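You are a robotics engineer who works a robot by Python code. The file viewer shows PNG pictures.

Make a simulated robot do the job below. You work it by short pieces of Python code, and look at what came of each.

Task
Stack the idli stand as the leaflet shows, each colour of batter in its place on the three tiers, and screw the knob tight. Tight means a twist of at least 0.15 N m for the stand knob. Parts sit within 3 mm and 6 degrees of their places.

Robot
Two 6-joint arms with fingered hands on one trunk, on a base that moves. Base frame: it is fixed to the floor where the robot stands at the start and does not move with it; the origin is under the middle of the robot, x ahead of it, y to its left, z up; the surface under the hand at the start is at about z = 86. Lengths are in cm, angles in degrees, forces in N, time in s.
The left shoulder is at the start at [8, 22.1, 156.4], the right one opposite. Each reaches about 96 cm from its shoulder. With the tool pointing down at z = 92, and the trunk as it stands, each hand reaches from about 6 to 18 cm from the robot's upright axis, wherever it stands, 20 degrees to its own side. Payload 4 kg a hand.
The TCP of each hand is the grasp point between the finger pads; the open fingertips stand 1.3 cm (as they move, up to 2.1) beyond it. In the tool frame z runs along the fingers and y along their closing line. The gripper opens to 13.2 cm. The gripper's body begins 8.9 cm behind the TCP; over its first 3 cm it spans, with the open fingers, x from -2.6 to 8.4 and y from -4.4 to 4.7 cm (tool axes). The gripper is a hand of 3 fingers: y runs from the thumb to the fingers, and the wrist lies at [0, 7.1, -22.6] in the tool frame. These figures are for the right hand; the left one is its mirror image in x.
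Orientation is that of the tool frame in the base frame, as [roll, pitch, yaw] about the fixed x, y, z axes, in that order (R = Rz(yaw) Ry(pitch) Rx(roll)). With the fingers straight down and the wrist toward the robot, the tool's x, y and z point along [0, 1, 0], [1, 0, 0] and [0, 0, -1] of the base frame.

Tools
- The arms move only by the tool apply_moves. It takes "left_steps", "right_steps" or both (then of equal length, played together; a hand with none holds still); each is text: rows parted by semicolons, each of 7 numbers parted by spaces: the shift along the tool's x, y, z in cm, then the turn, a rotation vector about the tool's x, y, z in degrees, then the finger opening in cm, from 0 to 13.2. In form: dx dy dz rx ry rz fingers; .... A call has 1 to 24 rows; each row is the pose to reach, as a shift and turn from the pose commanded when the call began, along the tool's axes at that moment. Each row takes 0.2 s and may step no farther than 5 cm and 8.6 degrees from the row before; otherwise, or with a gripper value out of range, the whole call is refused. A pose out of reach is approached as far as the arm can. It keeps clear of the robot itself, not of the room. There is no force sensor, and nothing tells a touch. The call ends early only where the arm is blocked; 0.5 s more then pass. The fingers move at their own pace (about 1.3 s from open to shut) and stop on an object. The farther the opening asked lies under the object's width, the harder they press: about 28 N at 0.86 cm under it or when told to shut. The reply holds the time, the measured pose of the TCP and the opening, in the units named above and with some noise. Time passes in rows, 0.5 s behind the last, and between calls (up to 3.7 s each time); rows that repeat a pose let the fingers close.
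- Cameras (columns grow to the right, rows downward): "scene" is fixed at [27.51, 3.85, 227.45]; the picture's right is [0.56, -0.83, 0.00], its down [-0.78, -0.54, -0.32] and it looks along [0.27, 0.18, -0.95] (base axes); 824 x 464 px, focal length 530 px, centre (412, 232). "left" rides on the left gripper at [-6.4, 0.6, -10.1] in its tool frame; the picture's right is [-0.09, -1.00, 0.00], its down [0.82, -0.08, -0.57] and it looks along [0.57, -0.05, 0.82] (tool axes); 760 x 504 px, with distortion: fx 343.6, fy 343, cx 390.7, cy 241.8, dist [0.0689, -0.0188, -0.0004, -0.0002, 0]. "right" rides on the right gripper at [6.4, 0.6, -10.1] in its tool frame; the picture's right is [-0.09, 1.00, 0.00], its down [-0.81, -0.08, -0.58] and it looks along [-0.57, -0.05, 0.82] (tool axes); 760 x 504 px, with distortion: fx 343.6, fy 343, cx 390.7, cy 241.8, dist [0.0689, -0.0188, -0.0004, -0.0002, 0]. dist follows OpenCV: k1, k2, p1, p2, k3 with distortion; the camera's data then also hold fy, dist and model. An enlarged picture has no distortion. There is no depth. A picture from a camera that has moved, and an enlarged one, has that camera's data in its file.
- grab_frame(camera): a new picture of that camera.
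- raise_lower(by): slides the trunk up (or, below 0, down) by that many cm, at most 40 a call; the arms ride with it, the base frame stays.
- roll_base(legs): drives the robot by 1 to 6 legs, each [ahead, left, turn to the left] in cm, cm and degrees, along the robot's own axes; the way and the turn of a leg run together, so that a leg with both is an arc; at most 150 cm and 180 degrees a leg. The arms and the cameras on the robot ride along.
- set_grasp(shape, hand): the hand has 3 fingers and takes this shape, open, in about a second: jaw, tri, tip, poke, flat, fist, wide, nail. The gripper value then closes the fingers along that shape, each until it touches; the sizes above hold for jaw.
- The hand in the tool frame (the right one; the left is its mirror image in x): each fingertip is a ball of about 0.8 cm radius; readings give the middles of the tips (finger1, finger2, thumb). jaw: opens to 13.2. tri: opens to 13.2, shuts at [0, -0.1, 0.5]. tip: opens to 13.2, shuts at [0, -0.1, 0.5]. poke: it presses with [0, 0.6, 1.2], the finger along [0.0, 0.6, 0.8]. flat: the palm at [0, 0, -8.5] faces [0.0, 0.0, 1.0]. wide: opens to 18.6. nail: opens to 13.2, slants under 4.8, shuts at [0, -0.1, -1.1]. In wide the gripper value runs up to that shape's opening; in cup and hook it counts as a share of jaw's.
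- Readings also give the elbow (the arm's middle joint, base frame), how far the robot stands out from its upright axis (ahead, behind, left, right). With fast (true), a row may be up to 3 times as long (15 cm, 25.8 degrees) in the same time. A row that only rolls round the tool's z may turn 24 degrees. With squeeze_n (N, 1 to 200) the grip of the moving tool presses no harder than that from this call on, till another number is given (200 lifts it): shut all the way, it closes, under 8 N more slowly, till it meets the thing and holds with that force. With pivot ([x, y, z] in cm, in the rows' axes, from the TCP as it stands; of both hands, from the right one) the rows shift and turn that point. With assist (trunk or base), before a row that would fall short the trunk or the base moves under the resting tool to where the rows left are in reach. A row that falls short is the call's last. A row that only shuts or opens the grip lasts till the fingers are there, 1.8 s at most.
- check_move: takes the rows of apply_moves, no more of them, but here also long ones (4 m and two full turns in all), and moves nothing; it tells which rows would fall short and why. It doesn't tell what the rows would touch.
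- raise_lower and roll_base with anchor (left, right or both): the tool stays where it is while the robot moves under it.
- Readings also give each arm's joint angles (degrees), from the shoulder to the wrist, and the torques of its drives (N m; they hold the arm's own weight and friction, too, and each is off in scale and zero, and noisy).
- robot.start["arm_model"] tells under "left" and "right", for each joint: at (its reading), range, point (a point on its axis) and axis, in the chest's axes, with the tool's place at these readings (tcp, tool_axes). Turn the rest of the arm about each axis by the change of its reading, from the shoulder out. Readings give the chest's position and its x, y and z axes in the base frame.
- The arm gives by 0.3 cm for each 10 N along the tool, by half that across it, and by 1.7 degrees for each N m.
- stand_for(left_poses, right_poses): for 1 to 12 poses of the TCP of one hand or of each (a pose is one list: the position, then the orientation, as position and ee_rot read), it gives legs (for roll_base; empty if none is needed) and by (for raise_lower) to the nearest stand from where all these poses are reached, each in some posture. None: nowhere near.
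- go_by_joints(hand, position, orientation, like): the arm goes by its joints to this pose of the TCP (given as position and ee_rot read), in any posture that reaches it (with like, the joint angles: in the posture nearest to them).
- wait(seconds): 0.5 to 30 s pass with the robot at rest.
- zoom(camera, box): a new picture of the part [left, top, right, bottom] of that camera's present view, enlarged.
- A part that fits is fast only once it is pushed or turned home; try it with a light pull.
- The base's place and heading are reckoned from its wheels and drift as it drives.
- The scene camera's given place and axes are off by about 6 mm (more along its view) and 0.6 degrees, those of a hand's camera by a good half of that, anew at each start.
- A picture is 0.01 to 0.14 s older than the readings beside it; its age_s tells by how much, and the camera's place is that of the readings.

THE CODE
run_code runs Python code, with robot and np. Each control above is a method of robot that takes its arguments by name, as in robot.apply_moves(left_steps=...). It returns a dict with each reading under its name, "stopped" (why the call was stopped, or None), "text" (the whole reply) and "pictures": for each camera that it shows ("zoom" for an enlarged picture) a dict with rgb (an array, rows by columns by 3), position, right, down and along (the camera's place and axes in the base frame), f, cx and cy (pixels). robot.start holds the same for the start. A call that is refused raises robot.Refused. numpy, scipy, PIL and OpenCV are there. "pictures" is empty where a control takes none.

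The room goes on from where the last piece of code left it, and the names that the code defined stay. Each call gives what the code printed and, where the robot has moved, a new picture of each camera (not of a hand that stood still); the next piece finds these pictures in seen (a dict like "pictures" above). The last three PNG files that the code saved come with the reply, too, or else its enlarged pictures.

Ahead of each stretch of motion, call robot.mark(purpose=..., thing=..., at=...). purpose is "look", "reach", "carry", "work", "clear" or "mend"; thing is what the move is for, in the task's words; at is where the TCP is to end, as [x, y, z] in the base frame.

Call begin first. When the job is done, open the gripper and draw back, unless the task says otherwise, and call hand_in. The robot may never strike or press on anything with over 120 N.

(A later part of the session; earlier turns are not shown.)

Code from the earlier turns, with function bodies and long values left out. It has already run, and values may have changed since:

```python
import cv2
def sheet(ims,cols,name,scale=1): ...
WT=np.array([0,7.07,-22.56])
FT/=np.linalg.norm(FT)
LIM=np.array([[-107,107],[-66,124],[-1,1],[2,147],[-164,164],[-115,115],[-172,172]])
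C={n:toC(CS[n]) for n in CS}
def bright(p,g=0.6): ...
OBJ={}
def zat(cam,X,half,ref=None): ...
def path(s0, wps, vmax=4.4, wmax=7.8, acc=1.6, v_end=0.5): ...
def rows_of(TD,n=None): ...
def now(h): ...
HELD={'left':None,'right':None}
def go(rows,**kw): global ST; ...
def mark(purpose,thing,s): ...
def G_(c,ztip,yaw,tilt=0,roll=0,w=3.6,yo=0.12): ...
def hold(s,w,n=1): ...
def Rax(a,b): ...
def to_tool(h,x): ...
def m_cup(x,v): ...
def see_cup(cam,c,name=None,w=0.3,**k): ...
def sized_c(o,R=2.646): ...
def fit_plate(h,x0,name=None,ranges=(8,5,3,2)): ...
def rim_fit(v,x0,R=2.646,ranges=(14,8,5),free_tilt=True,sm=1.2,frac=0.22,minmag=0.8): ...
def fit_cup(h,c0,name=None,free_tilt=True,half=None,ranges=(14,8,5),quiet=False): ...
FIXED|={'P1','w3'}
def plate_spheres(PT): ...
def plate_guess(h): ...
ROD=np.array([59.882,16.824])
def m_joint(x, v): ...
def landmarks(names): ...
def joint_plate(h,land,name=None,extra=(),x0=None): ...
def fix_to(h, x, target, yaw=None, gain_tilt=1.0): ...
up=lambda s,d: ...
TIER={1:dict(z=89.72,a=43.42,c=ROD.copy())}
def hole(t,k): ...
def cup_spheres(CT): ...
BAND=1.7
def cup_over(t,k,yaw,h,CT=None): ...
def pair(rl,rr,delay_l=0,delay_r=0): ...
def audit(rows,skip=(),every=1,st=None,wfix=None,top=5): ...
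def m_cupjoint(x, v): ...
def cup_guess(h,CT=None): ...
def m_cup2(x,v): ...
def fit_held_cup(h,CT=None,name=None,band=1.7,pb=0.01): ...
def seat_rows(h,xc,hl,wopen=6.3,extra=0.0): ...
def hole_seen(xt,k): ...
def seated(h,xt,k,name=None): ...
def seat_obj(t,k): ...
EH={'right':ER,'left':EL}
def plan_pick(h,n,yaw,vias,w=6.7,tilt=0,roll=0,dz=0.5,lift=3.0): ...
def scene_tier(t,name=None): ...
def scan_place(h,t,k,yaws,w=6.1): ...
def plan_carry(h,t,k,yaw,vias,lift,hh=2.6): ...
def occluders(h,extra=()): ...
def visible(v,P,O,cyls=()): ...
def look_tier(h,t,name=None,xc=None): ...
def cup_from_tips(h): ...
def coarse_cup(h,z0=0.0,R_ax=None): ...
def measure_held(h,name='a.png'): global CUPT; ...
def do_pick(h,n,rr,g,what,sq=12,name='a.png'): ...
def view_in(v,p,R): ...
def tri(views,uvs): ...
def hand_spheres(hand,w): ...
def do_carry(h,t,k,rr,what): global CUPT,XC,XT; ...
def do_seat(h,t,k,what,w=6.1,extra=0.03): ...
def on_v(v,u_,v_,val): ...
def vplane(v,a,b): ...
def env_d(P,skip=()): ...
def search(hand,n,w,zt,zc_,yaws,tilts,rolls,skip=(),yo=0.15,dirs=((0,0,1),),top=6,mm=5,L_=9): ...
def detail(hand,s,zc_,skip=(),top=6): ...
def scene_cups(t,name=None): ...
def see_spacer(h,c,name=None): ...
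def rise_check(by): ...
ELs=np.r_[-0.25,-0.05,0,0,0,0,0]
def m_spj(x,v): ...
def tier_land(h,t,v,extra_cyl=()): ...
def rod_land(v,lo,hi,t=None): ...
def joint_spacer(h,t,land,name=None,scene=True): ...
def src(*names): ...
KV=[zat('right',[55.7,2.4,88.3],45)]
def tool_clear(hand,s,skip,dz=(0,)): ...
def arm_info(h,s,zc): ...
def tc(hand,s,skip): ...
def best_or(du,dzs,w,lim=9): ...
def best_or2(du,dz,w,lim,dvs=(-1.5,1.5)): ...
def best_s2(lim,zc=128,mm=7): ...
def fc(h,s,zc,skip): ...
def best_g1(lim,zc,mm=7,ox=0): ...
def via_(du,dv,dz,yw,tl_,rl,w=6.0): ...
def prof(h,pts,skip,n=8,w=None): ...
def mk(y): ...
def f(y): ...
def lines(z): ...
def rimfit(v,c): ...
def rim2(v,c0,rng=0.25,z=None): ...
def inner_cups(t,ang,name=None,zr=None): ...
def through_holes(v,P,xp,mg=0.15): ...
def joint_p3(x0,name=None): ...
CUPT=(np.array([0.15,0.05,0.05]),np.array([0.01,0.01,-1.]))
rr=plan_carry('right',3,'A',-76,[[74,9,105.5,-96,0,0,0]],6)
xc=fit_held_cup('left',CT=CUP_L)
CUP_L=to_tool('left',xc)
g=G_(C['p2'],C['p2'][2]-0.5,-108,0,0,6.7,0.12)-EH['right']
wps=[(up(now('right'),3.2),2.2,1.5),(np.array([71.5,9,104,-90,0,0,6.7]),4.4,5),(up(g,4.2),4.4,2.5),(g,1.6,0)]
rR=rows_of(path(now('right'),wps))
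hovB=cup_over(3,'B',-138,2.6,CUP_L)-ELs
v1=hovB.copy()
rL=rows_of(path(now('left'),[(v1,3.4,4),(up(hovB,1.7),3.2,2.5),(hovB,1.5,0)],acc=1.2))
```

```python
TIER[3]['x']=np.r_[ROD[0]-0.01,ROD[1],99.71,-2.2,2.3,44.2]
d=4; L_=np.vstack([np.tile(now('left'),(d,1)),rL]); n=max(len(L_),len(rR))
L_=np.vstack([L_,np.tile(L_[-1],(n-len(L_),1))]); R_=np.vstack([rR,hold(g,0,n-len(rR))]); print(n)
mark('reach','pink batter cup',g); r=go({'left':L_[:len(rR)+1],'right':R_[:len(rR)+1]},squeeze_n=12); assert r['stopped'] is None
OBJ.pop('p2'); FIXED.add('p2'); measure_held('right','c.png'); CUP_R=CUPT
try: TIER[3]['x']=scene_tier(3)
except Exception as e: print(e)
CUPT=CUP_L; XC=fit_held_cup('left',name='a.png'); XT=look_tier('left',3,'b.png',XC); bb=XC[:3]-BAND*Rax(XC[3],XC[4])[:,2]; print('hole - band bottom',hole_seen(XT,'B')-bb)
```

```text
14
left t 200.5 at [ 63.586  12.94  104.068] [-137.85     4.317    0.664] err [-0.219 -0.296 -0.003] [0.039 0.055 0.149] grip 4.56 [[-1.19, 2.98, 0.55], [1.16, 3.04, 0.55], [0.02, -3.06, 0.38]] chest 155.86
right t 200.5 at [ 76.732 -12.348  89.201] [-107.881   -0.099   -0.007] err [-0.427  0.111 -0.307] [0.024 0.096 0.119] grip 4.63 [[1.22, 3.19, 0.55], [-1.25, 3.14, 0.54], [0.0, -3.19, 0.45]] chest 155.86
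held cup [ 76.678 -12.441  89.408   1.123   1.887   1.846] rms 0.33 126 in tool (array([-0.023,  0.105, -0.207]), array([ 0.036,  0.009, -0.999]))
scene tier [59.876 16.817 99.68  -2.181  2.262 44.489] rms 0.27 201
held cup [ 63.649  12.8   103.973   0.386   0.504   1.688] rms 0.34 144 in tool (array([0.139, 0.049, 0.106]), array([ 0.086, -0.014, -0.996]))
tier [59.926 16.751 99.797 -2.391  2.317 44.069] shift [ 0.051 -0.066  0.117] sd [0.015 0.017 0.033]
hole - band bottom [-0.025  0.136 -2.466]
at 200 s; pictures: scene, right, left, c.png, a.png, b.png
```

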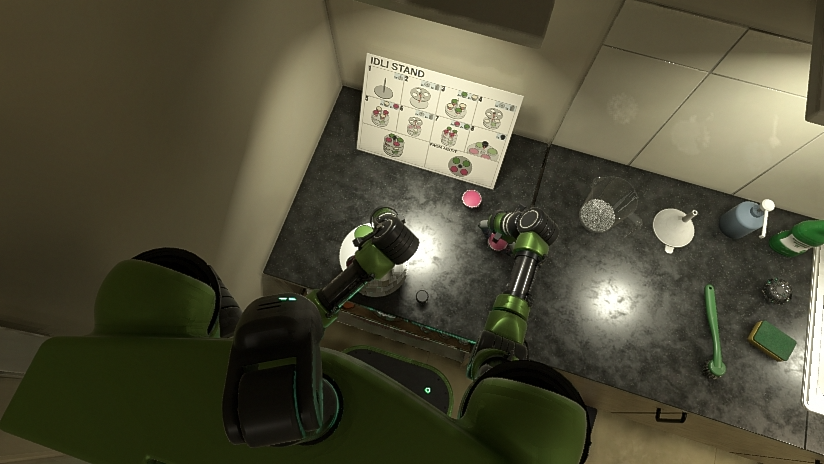

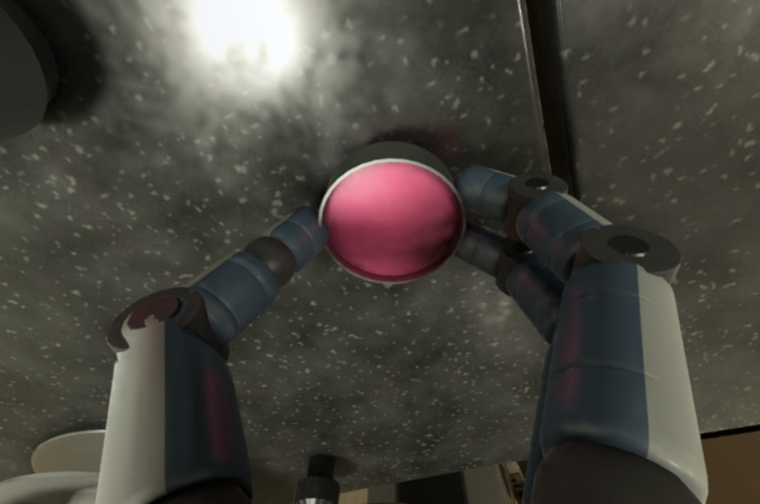

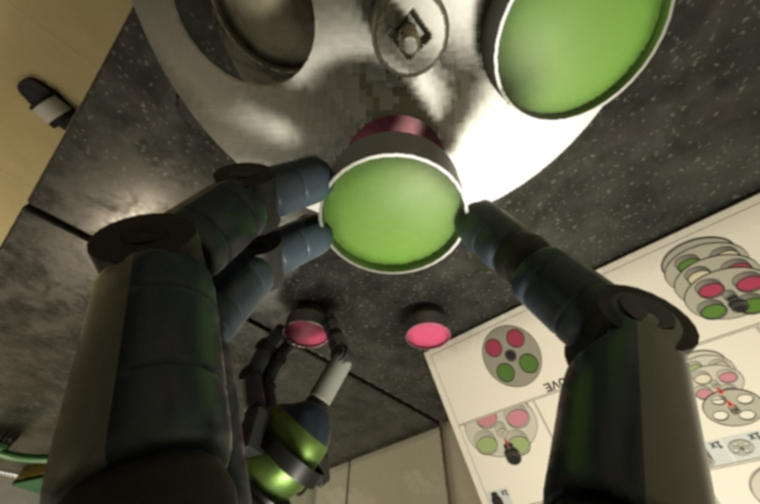

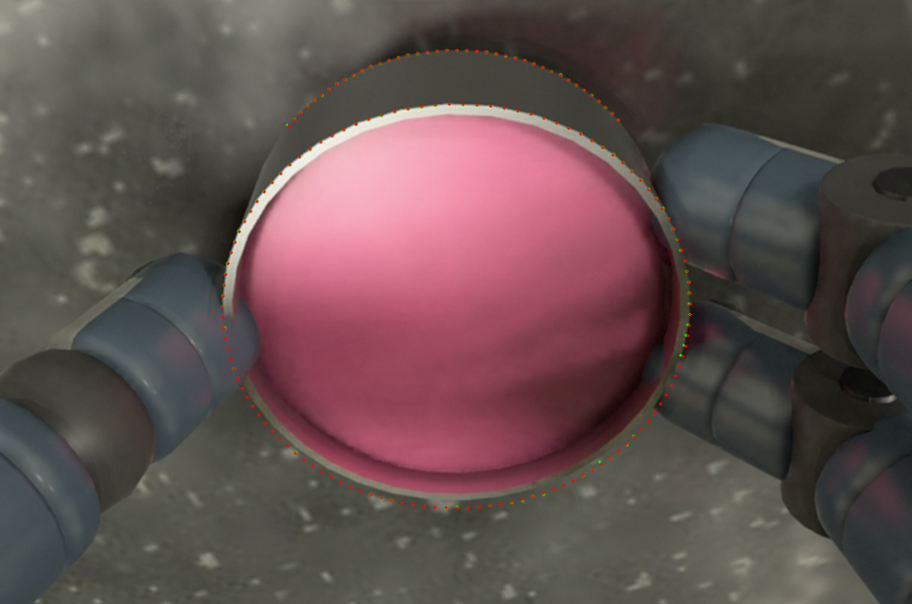

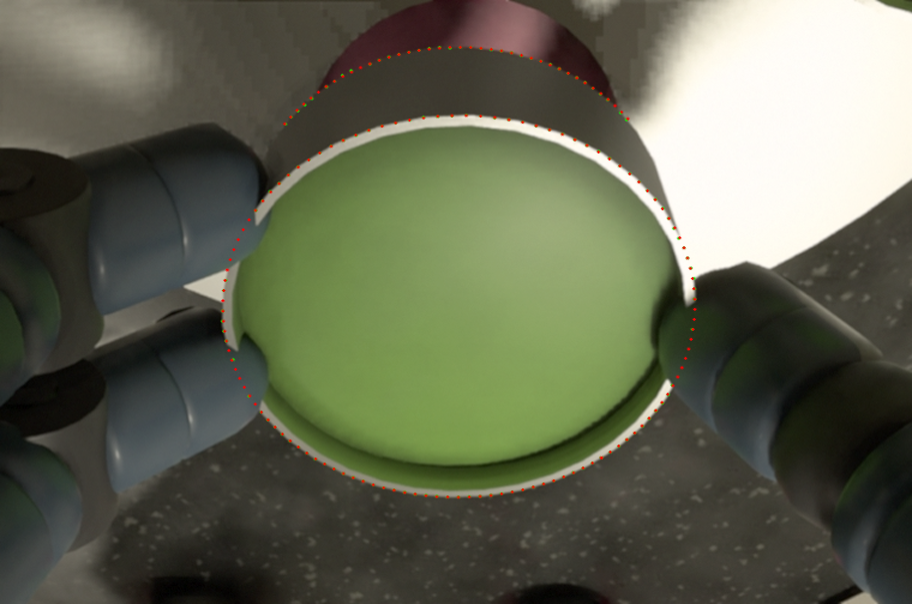

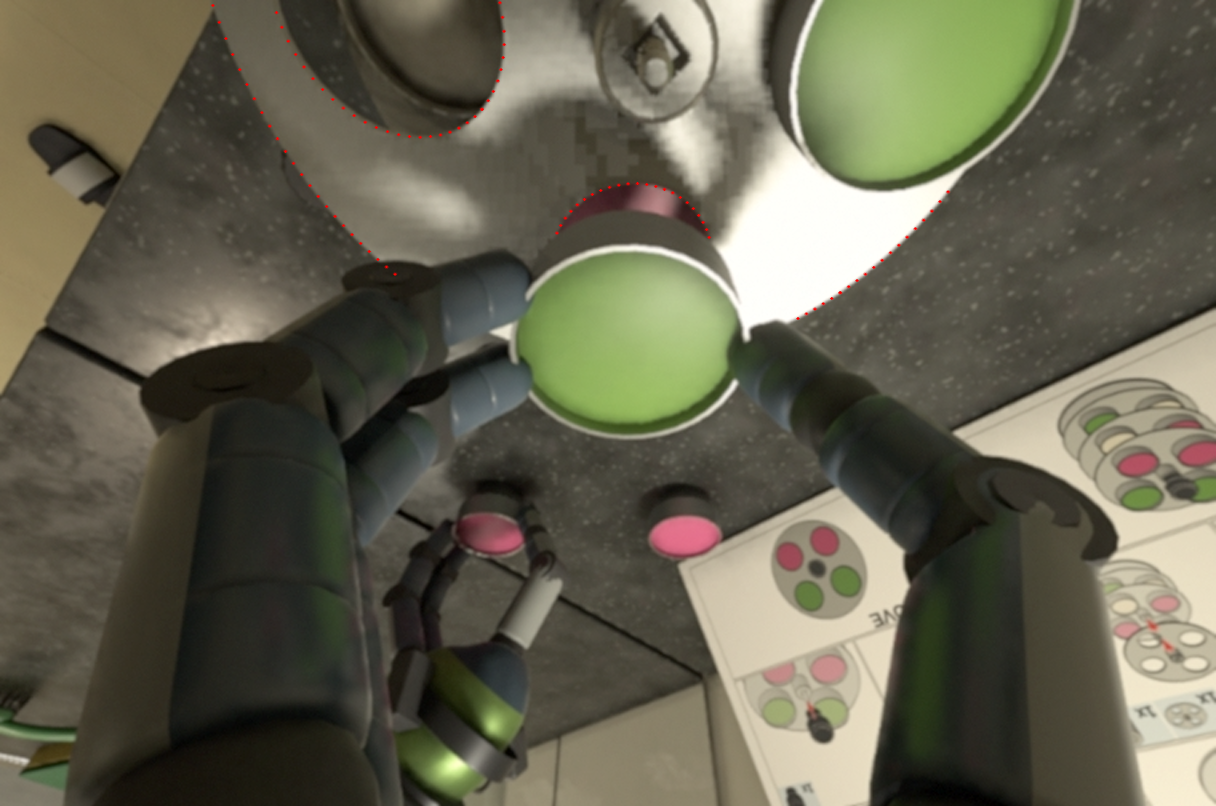

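```python
do_seat('left',3,'B','green batter cup',extra=0.14)
xc=fit_held_cup('right',CT=(np.array([0.03,0.1,-0.12]),np.array([0,0,-1.])),name='a.png',pb=0.002); CUP_R=to_tool('right',xc); CUPT=CUP_R; HELD['right']=cup_spheres(CUPT)
scan_place('right',3,'D',[-105,-98,-92,-86,-80])
```

```text
left t 202.3 at [ 63.565  13.216 101.638] [-137.791    4.944    0.766] err [-0.2   -0.169  0.175] [0.026 0.064 0.216] grip 5.98 [[-1.22, 3.78, 0.52], [1.25, 3.74, 0.49], [0.0, -3.9, 0.44]] chest 155.86
tier [59.93  16.792 99.788 -0.532  2.277 44.548] shift [ 0.054 -0.025  0.108] sd [0.019 0.03  0.025]
cup - seat [-0.026  0.039  0.064] tilt [0.068 0.132] rms 0.28 148
held cup [ 76.665 -12.412  89.316   0.772   0.479   1.7  ] rms 0.39 155 in tool (array([-0.033,  0.095, -0.115]), array([ 0.01,  0.01, -1.  ]))
-105 (17, [(1.54, 'hub3', 'tip'), (2.09, 'rod', 'tip')]) 16
-98 (25, [(1.05, 'hub3', 'tip'), (1.61, 'rod', 'tip')]) 23
-92 (31, [(0.63, 'hub3', 'tip'), (1.19, 'rod', 'tip')]) 29
-86 (37, [(0.22, 'hub3', 'tip'), (0.78, 'rod', 'tip')]) 34
-80 (35, [(-0.16, 'hub3', 'tip'), (0.4, 'rod', 'tip')]) 31
at 202 s; pictures: scene, left, c.png, a.png
```

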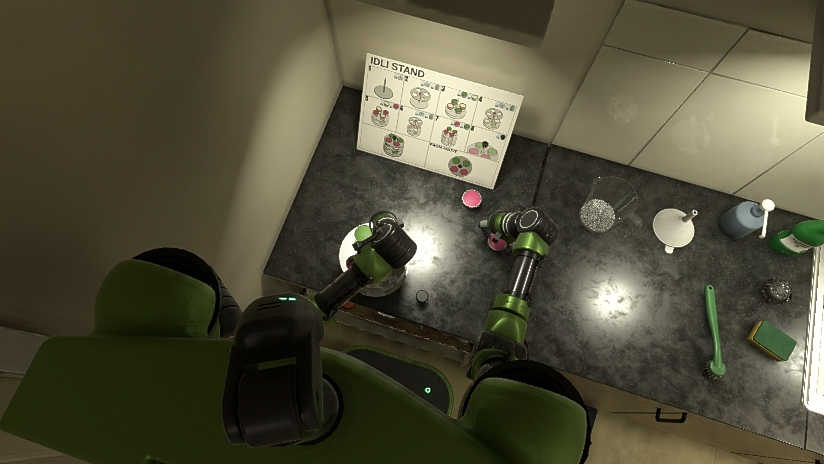

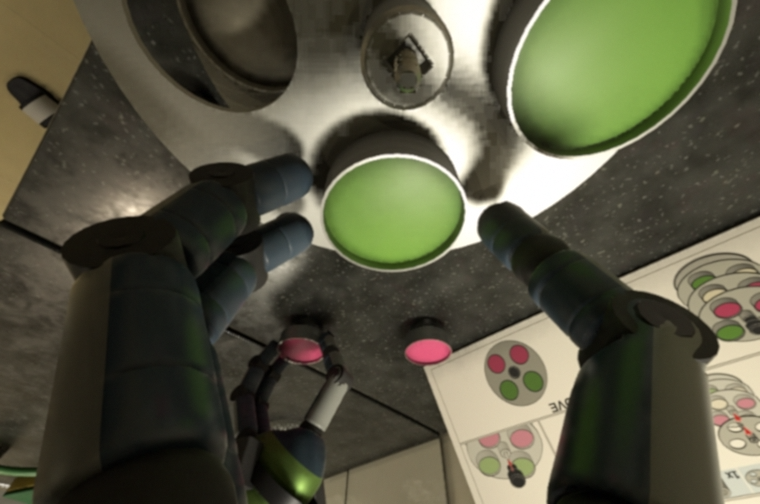

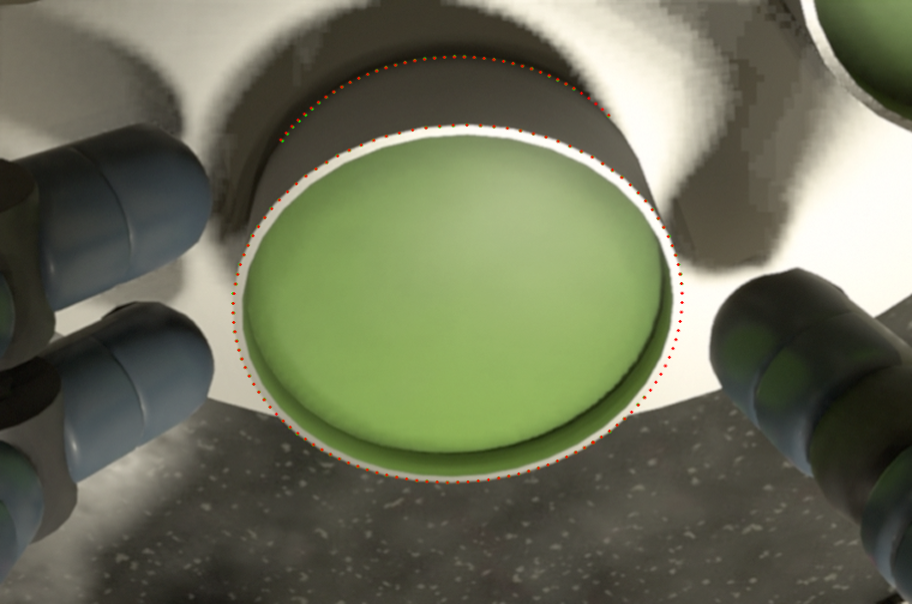

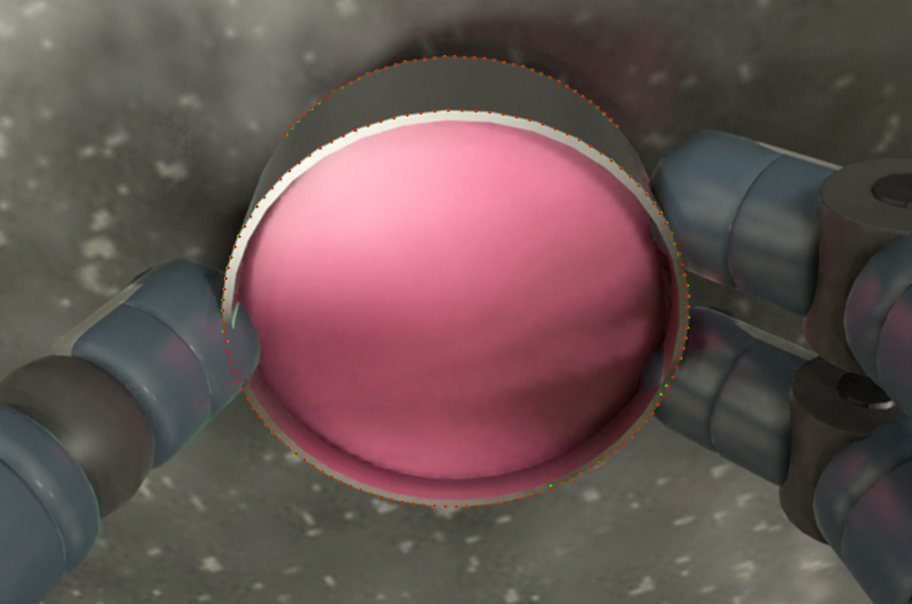

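```python
TIER[3]['x']=np.r_[ROD,99.70,-0.5,2.25,44.4]
EH['right']=np.r_[-0.6,-0.15,-0.2,0,0,0,0]
WL1=np.array([62,36.5,104,-135,0,0,6.0])
rL=rows_of(path(now('left'),[(up(now('left'),3.4),2.2,1.5),(np.array([65,24,105.3,-136,2,0,6.0]),4.4,4),(WL1,4.4,0)]))
hovD=cup_over(3,'D',-96,2.6)-EH['right']
wr=[(up(now('right'),6),2.2,3),(np.array([64,1,105.5,-101,0,0,0]),3.8,4),(np.array([54.8,12,107,-97,0,0,0]),3.8,4),(up(hovD,1.6),3.4,2.5),(hovD,1.5,0)]
rR=rows_of(path(now('right'),wr,acc=1.2)); n=len(rR); L_=np.vstack([rL,np.tile(rL[-1],(n-len(rL),1))])
audit({'left':L_,'right':rR+np.r_[EH['right'][:6],0]},skip=('table',),top=6); print(FT,WT,LIM)
```

```text
left 17 rows; joint margin (21.1, 1, array([ -33.,   -6.,    0.,  118.,  -38.,  -94., -112.])) max step 7.0 
    [(0.5, 'c3B', 'tip', 0), (0.71, 'rod', 'tip', 2), (1.65, 'tier3', 'tip', 0), (2.01, 'hub3', 'tip', 2), (2.19, 'c3A', 'tip', 0), (3.57, 'wallL', 'cam', 8)]
right 17 rows; joint margin (24.1, 7, array([-12.,  -3.,   0., 113.,  35., -91., 122.])) max step 7.0 
    [(1.1, 'tier3', 'held', 16), (1.68, 'hub3', 'tip', 16), (1.75, 'rod', 'tip', 16), (2.46, 'c3A', 'held', 16), (2.64, 'sp3', 'held', 16), (3.97, 'c3B', 'held', 10)]
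[ 0.    -0.638  0.77 ] [  0.     7.07 -22.56] [[-107  107]
 [ -66  124]
 [  -1    1]
 [   2  147]
 [-164  164]
 [-115  115]
 [-172  172]]
at 202 s; pictures: none, as the robot has not moved
```

```python
rL=rows_of(path(now('left'),[(up(now('left'),4.4),2.4,1.8),(np.array([65.5,24,106,-136,2,0,6.0]),4.4,4),(WL1,4.4,0)])); L_=np.vstack([rL,np.tile(rL[-1],(n-len(rL),1))])
audit({'left':L_,'right':rR+np.r_[EH['right'][:6],0]},skip=('table',),top=3)
mark('carry','pink batter cup',hovD); r=go({'left':L_,'right':rR}); assert r['stopped'] is None
XC=fit_held_cup('right',name='a.png',pb=0.003); XT=look_tier('right',3,'b.png',XC); bb=XC[:3]-BAND*Rax(XC[3],XC[4])[:,2]; print('hole - band bottom',hole_seen(XT,'D')-bb)
```

```text
left 17 rows; joint margin (20.3, 1, array([ -34.,   -6.,    0.,  119.,  -38.,  -95., -112.])) max step 7.0 
    [(0.55, 'c3B', 'tip', 0), (1.73, 'tier3', 'tip', 0), (1.77, 'rod', 'tip', 2)]
right 17 rows; joint margin (24.1, 7, array([-12.,  -3.,   0., 113.,  35., -91., 122.])) max step 7.0 
    [(1.1, 'tier3', 'held', 16), (1.68, 'hub3', 'tip', 16), (1.75, 'rod', 'tip', 16)]
left t 206.8 at [ 61.779  36.32  104.385] [-134.912   -0.048    0.023] err [-0.221 -0.18   0.385] [0.051 0.018 0.088] grip 6.03 [[-1.22, 3.78, 0.52], [1.25, 3.74, 0.49], [0.0, -3.9, 0.44]] chest 155.88
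right t 206.8 at [ 56.303  20.831 104.23 ] [-96.132   0.687  -0.383] err [-0.518 -0.016  0.165] [ 0.178 -0.116 -0.13 ] grip 4.66 [[1.22, 3.19, 0.55], [-1.25, 3.14, 0.54], [0.0, -3.19, 0.45]] chest 155.88
held cup [ 56.274  20.746 104.342   0.125  -0.274   1.7  ] rms 0.34 151 in tool (array([-0.018,  0.088, -0.111]), array([ 0.007,  0.009, -1.   ]))
tier [59.831 16.803 99.824 -0.483  2.253 44.327] shift [-0.051 -0.021  0.124] sd [0.01  0.011 0.016]
hole - band bottom [-0.149 -0.158 -2.705]
at 207 s; pictures: scene, right, left, a.png, b.png
```

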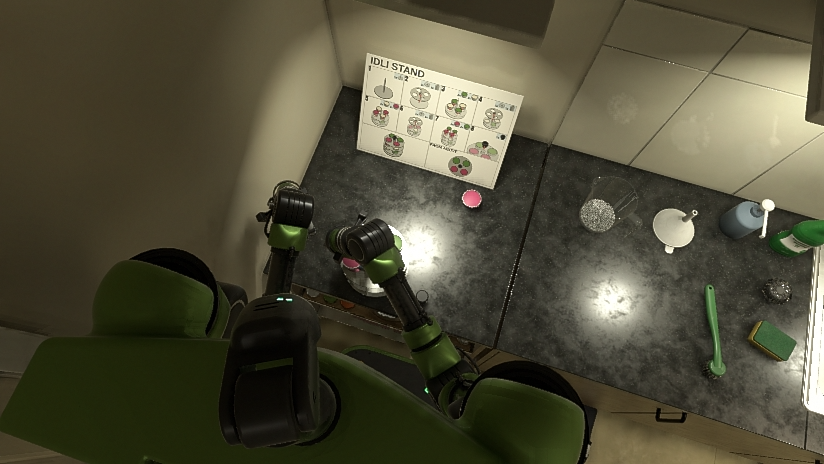

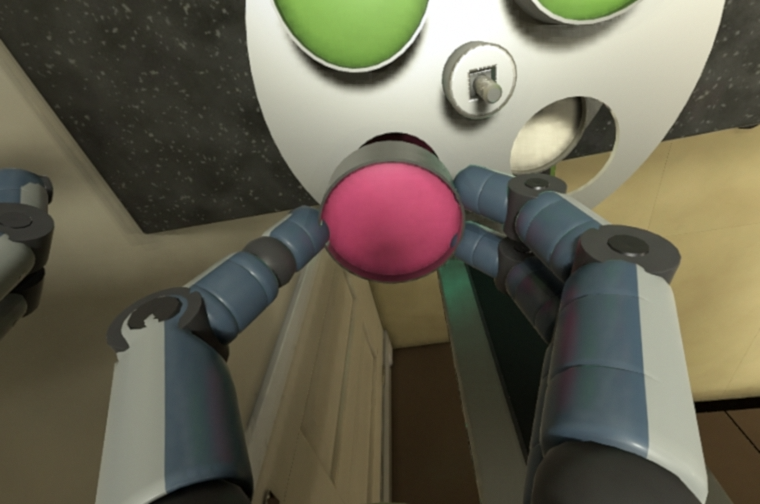

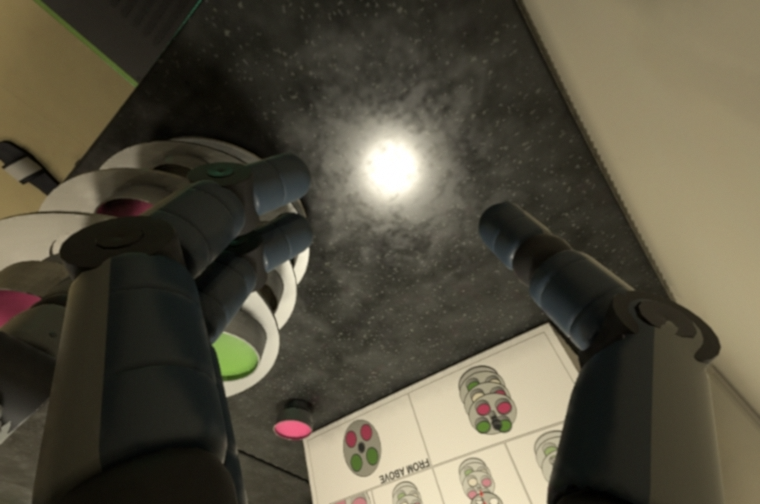

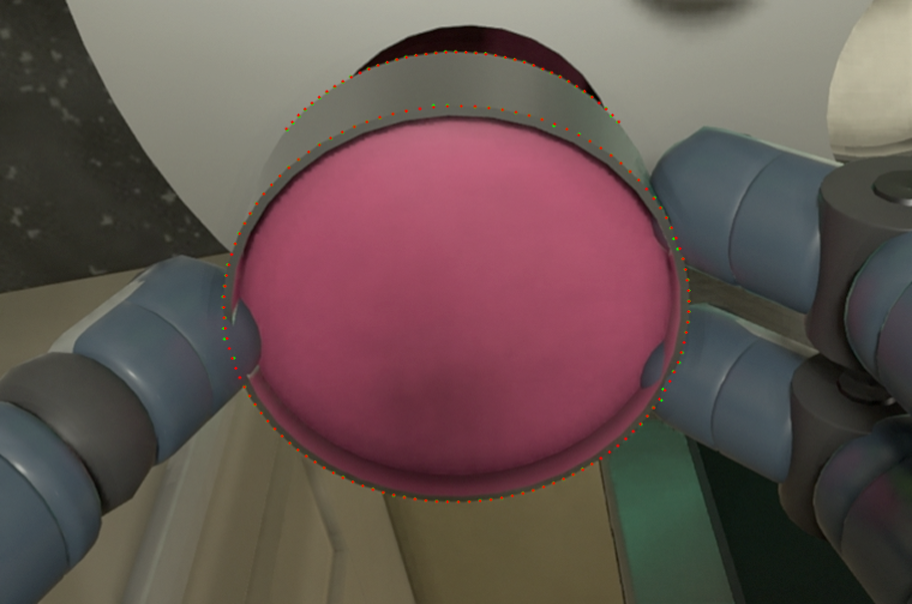

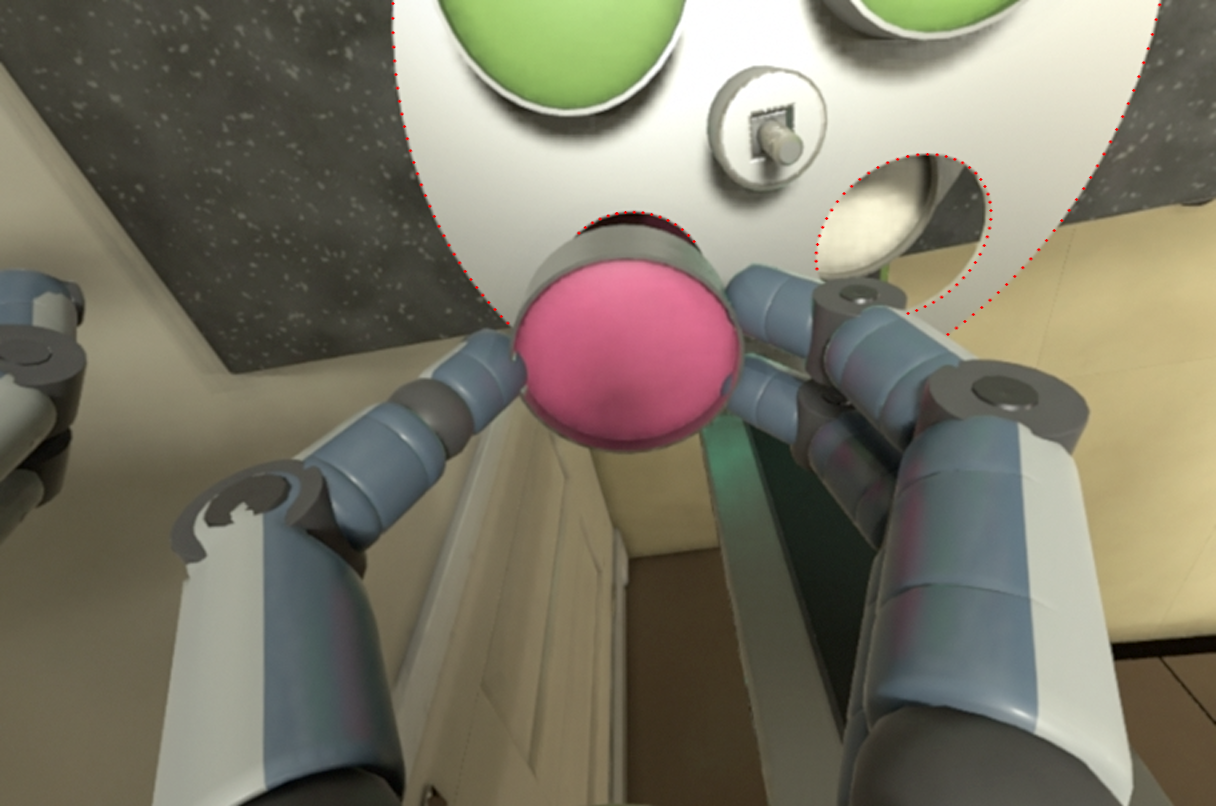

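```python
do_seat('right',3,'D','pink batter cup',extra=0.16)
EH['right']=np.r_[-0.52,-0.05,-0.1,0,0,0,0]
g=G_(C['p1'],C['p1'][2]-0.5,-124,0,0,6.7,0.12)-EH['right']
wps=[(up(now('right'),4.6),2.4,1.8),(np.array([68,12.5,106,-106,0,0,6.7]),4.4,5),(up(g,4.6),4.4,2.5),(g,1.6,0)]
rr=rows_of(path(now('right'),wps)); audit({'right':rr+np.r_[EH['right'][:6],0]},skip=('table',),top=7); rr=np.vstack([rr,hold(g,0)])
```

```text
right t 208.8 at [ 56.141  20.372 101.035] [-96.041   0.441  -0.602] err [-0.538 -0.321 -0.165] [ 0.111 -0.123 -0.041] grip 6.08 [[1.24, 3.77, 0.53], [-1.19, 3.79, 0.47], [0.04, -3.85, 0.35]] chest 155.88
tier [59.977 16.635 99.657 -0.485  0.963 44.535] shift [ 0.095 -0.189 -0.043] sd [0.027 0.017 0.017]
cup - seat [-0.006  0.068  0.084] tilt [-6.806  1.679] rms 0.7 106
right 14 rows; joint margin (15.5, 13, array([ -8.,  29.,   0.,  46.,  37., -52., 115.])) max step 10.0 
    [(0.61, 'c3D', 'tip', 0), (0.75, 'p1', 'tip', 13), (1.01, 'tier3', 'tip', 0), (1.06, 'hub3', 'tip', 0), (1.68, 'rod', 'tip', 0), (3.02, 'c3B', 'tip', 4), (3.13, 'leaflet', 'tip', 13)]
at 209 s; pictures: scene, right, c.png
```

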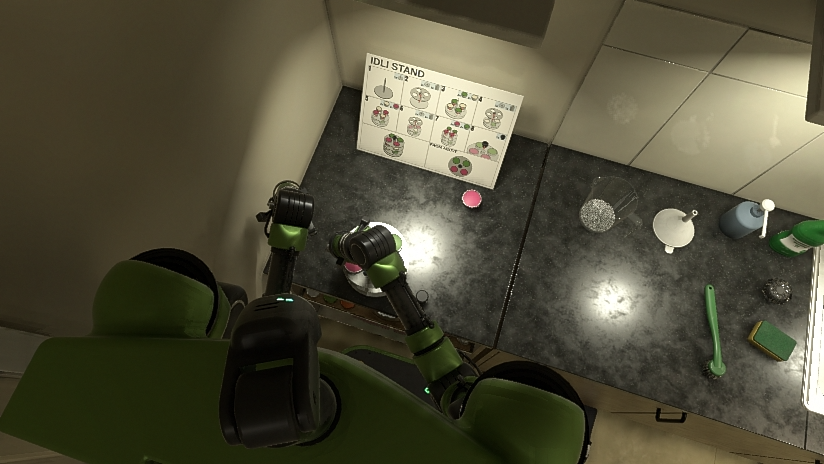

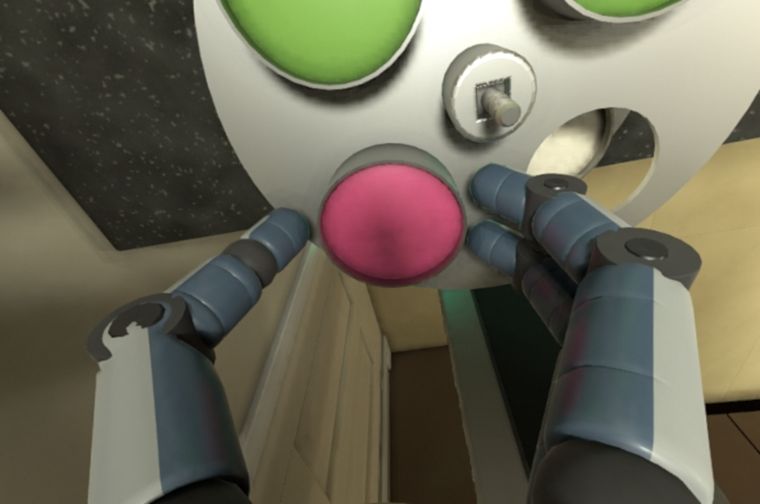

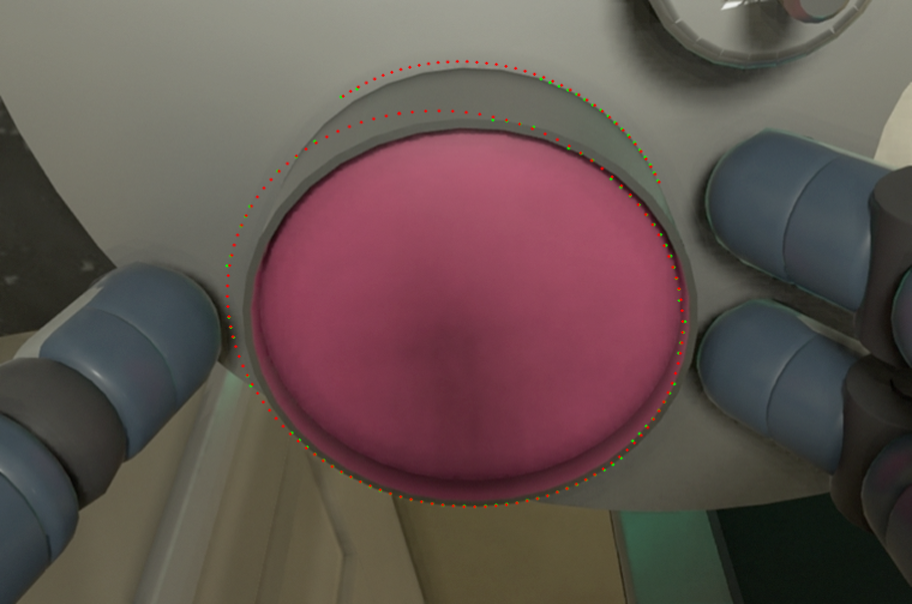

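```python
EH['right']=np.r_[-0.52,-0.18,-0.12,0,0,0,0]
g=G_(C['p1'],C['p1'][2]-0.5,-124,0,0,6.7,0.12)-EH['right']
wps=[(up(now('right'),4.6),2.4,1.8),(np.array([68,12.5,106,-106,0,0,6.7]),4.4,5),(up(g,4.6),4.4,2.5),(g,1.6,0)]
rr=rows_of(path(now('right'),wps)); rr=np.vstack([rr,hold(g,0)])
do_pick('right','p1',rr,g,'pink batter cup')
TIER[3]['x']=scene_tier(3); res3=inner_cups(3,TIER[3]['x'][5],'b.png')
scan_place('right',3,'C',[-80,-72,-66,-60,-54])
rr=plan_carry('right',3,'C',-64,[[66,5,105.6,-86,0,0,0]],6); print(rr[:,:4])
```

```text
right t 213.4 at [86.707 -2.251 89.607] [-123.908    0.037    0.136] err [-0.44  -0.157  0.029] [ 0.092 -0.107  0.092] grip 4.59 [[1.17, 3.14, 0.61], [-1.22, 3.11, 0.49], [0.0, -3.01, 0.4]] chest 155.79
held cup [86.63  -2.282 89.394  0.314  0.018  1.673] rms 0.29 152 in tool (array([-0.047,  0.069,  0.213]), array([ 0.004,  0.002, -1.   ]))
scene tier [59.893 16.813 99.68  -1.138  0.981 45.532] rms 0.22 329
scene tier [59.892 16.814 99.68  -1.142  0.982 45.541] rms 0.23 327
A -1 off [0.023 0.087] R 2.525 rms 0.53 123 r 5.416 ang 46.0
B -1 off [-0.037  0.066] R 2.524 rms 0.56 123 r 5.22 ang 46.3
D -1 off [ 0.035 -0.137] R 2.529 rms 0.55 123 r 5.177 ang 45.8
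-80 (29, [(0.13, 'c3D', 'tip'), (2.47, 'hub3', 'tip')]) 25
-72 (24, [(0.39, 'c3D', 'tip'), (2.56, 'c3B', 'tip')]) 21
-66 (21, [(0.67, 'c3D', 'tip'), (2.15, 'c3B', 'tip')]) 17
-60 (17, [(1.0, 'c3D', 'tip'), (1.74, 'c3B', 'tip')]) 14
-54 (13, [(1.34, 'c3B', 'tip'), (1.37, 'c3D', 'tip')]) 10
right 15 rows; joint margin (14.4, 12, array([ -34.,    2.,    0.,  112.,   39., -101.,  114.])) max step 9.0 
    [(0.99, 'c3B', 'held', 11), (1.22, 'tier3', 'held', 14), (1.39, 'hub3', 'held', 14), (1.84, 'rod', 'held', 14), (2.29, 'c3D', 'tip', 14), (2.32, 'sp3', 'held', 14)]
[[  87.148   -2.094   90.778 -124.   ]
 [  87.143   -2.093   92.809 -123.992]
 [  86.492   -1.874   95.146 -122.822]
 [  84.026   -1.047   97.057 -118.391]
 [  80.915   -0.003   98.531 -112.801]
 [  77.805    1.04   100.006 -107.212]
 [  74.694    2.084  101.48  -101.622]
 [  71.583    3.127  102.954  -96.032]
 [  68.48     4.203  104.398  -90.422]
 [  65.543    5.734  105.359  -84.607]
 [  62.953    7.726  105.702  -78.846]
 [  60.555    9.871  105.782  -73.215]
 [  58.279   11.907  105.852  -67.873]
 [  56.833   13.201  105.259  -64.476]
 [  56.63    13.382  104.313  -64.   ]]
at 213 s; pictures: scene, right, a.png, b.png
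```

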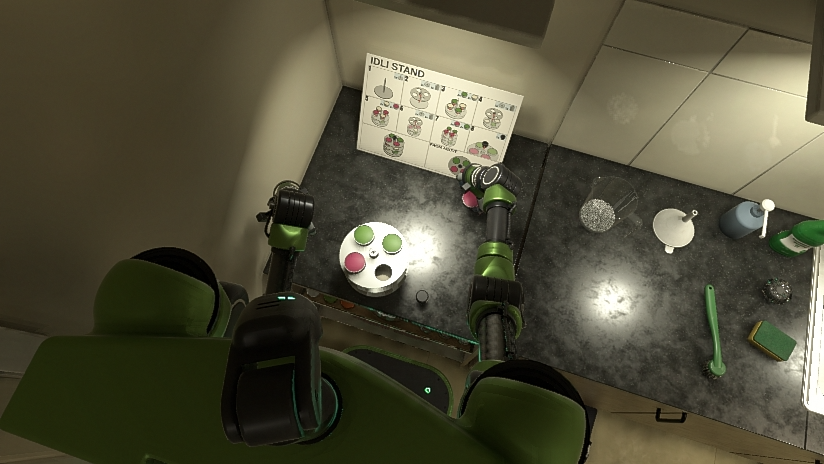

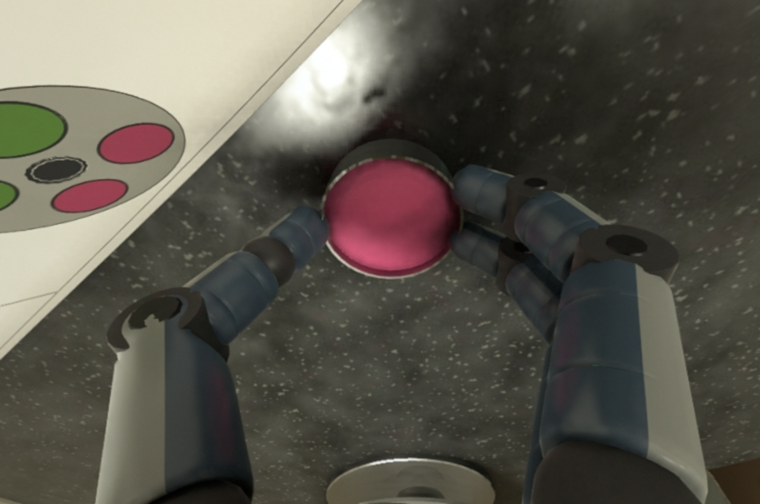

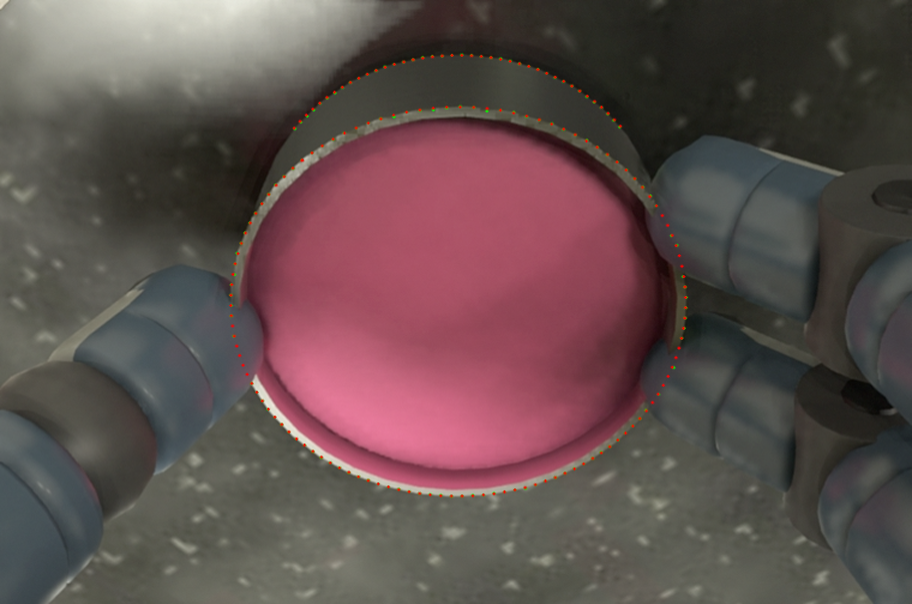

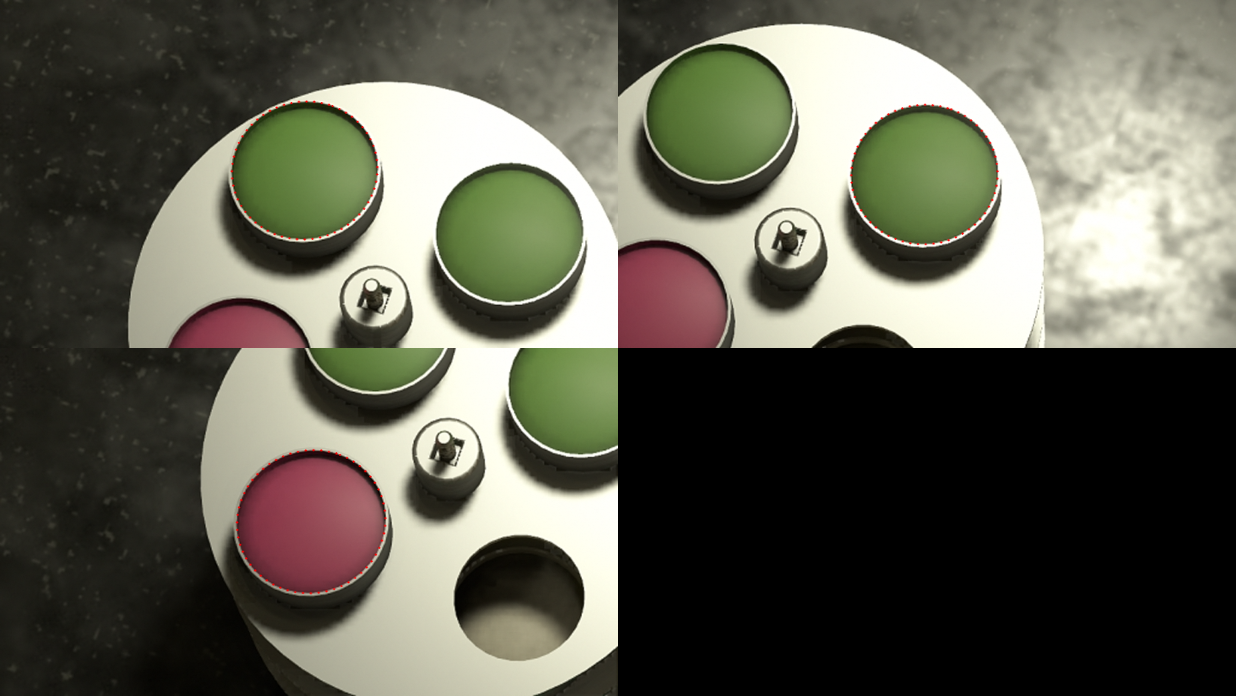

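```python
TIER[3]['a']=45.4
rr=plan_carry('right',3,'C',-64,[[63.5,3.5,106,-85,0,0,0]],6); do_carry('right',3,'C',rr,'pink batter cup')
```

```text
right 15 rows; joint margin (14.1, 12, array([ -34.,    1.,    0.,  113.,   39., -101.,  114.])) max step 10.0 
    [(1.22, 'tier3', 'held', 14), (1.39, 'hub3', 'held', 14), (1.65, 'c3B', 'held', 11), (1.83, 'rod', 'held', 14), (2.32, 'c3D', 'tip', 14), (2.32, 'sp3', 'held', 14)]
right t 217.0 at [ 56.067  12.898 104.362] [-64.254   0.534   0.12 ] err [-0.628 -0.419  0.049] [ 0.345 -0.173 -0.253] grip 4.53 [[1.17, 3.14, 0.61], [-1.22, 3.11, 0.49], [0.0, -3.01, 0.4]] chest 155.88
held cup [ 56.055  12.812 104.13    0.636   0.021   1.699] rms 0.32 134 in tool (array([-0.05 ,  0.073,  0.231]), array([ 0.005,  0.008, -1.   ]))
tier [59.742 16.744 99.671 -1.156  0.972 45.447] shift [-0.151 -0.07  -0.009] sd [0.016 0.014 0.019]
hole - band bottom [-0.026  0.141 -2.62 ]
at 217 s; pictures: scene, right, a.png, b.png
```

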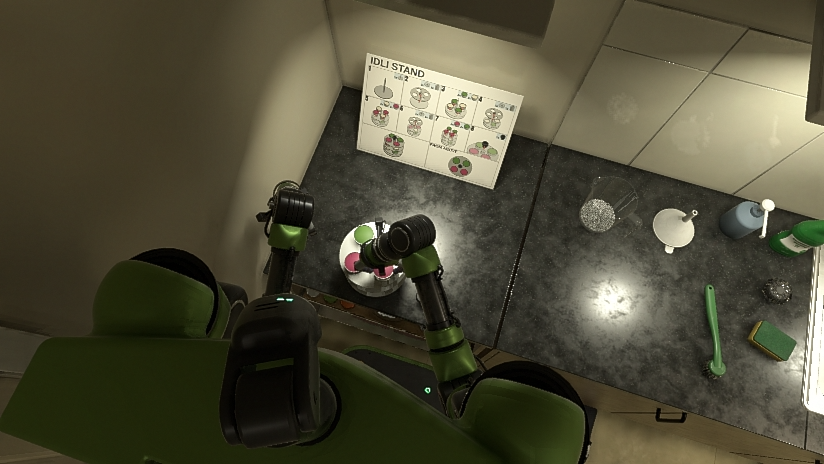

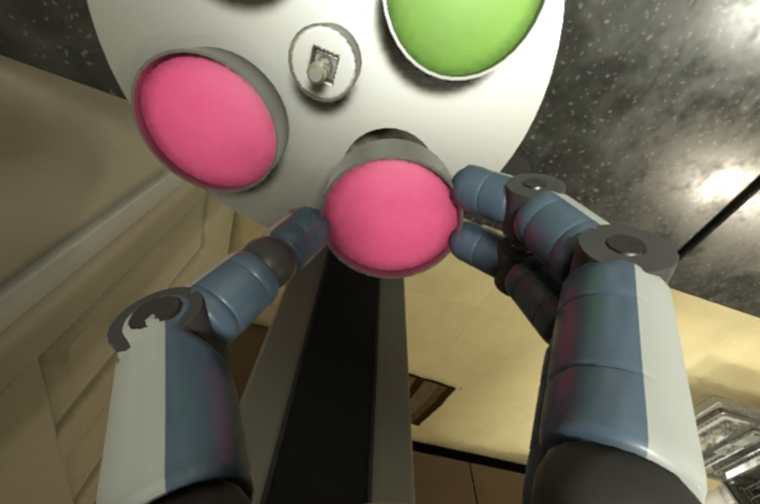

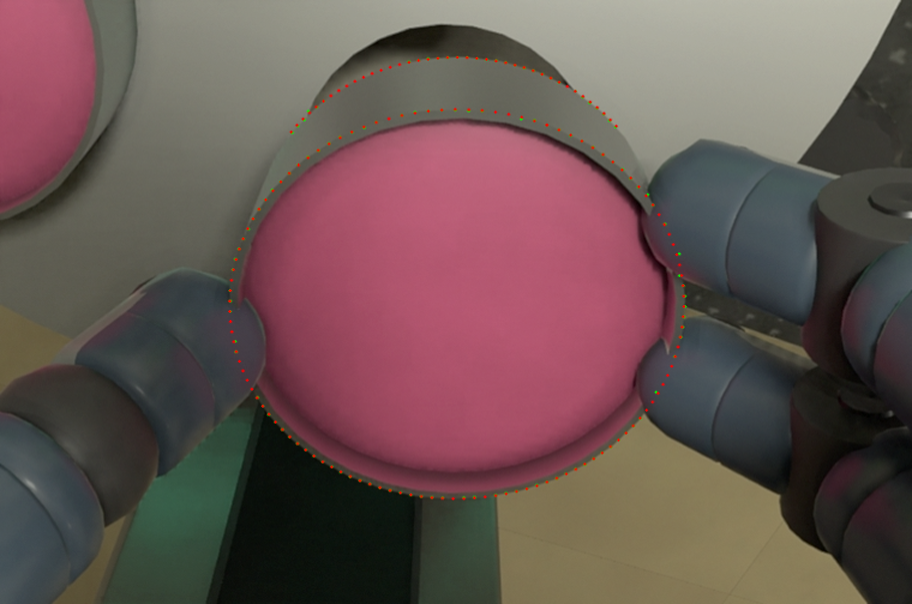

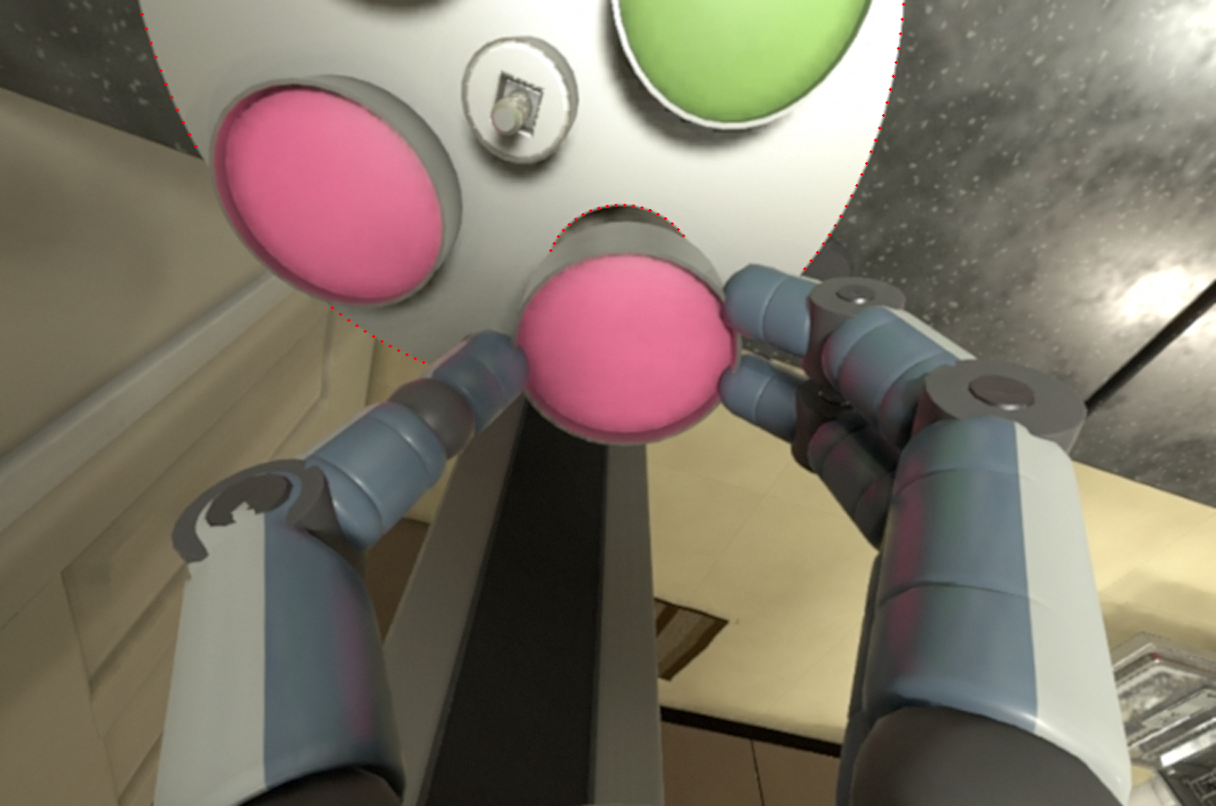

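```python
do_seat('right',3,'C','pink batter cup',extra=0.14)
KV[2]=zat('scene',[55.7,2.4,88.3],12)
sheet([cv2.resize(bright(v,0.42)['rgb'],(760,504 if v['cam']!='scene' else 428)) if v['cam']!='scene' else np.vstack([cv2.resize(bright(v,0.42)['rgb'],(760,428)),np.zeros((76,760,3),np.uint8)]) for v in KV],2,'a.png')
```

```text
right t 218.9 at [ 56.036  13.051 101.689] [-64.107   0.213  -0.804] err [-0.632 -0.428  0.137] [ 0.01  -0.268 -0.108] grip 5.99 [[1.19, 3.8, 0.53], [-1.14, 3.84, 0.55], [0.07, -3.81, 0.35]] chest 155.88
tier [59.835 16.78  99.814 -1.142  0.976 45.532] shift [-0.058 -0.034  0.133] sd [0.029 0.02  0.015]
cup - seat [-0.13  -0.093 -0.097] tilt [ 0.97 -0.68] rms 0.35 153
at 219 s; pictures: scene, right, c.png, a.png
```

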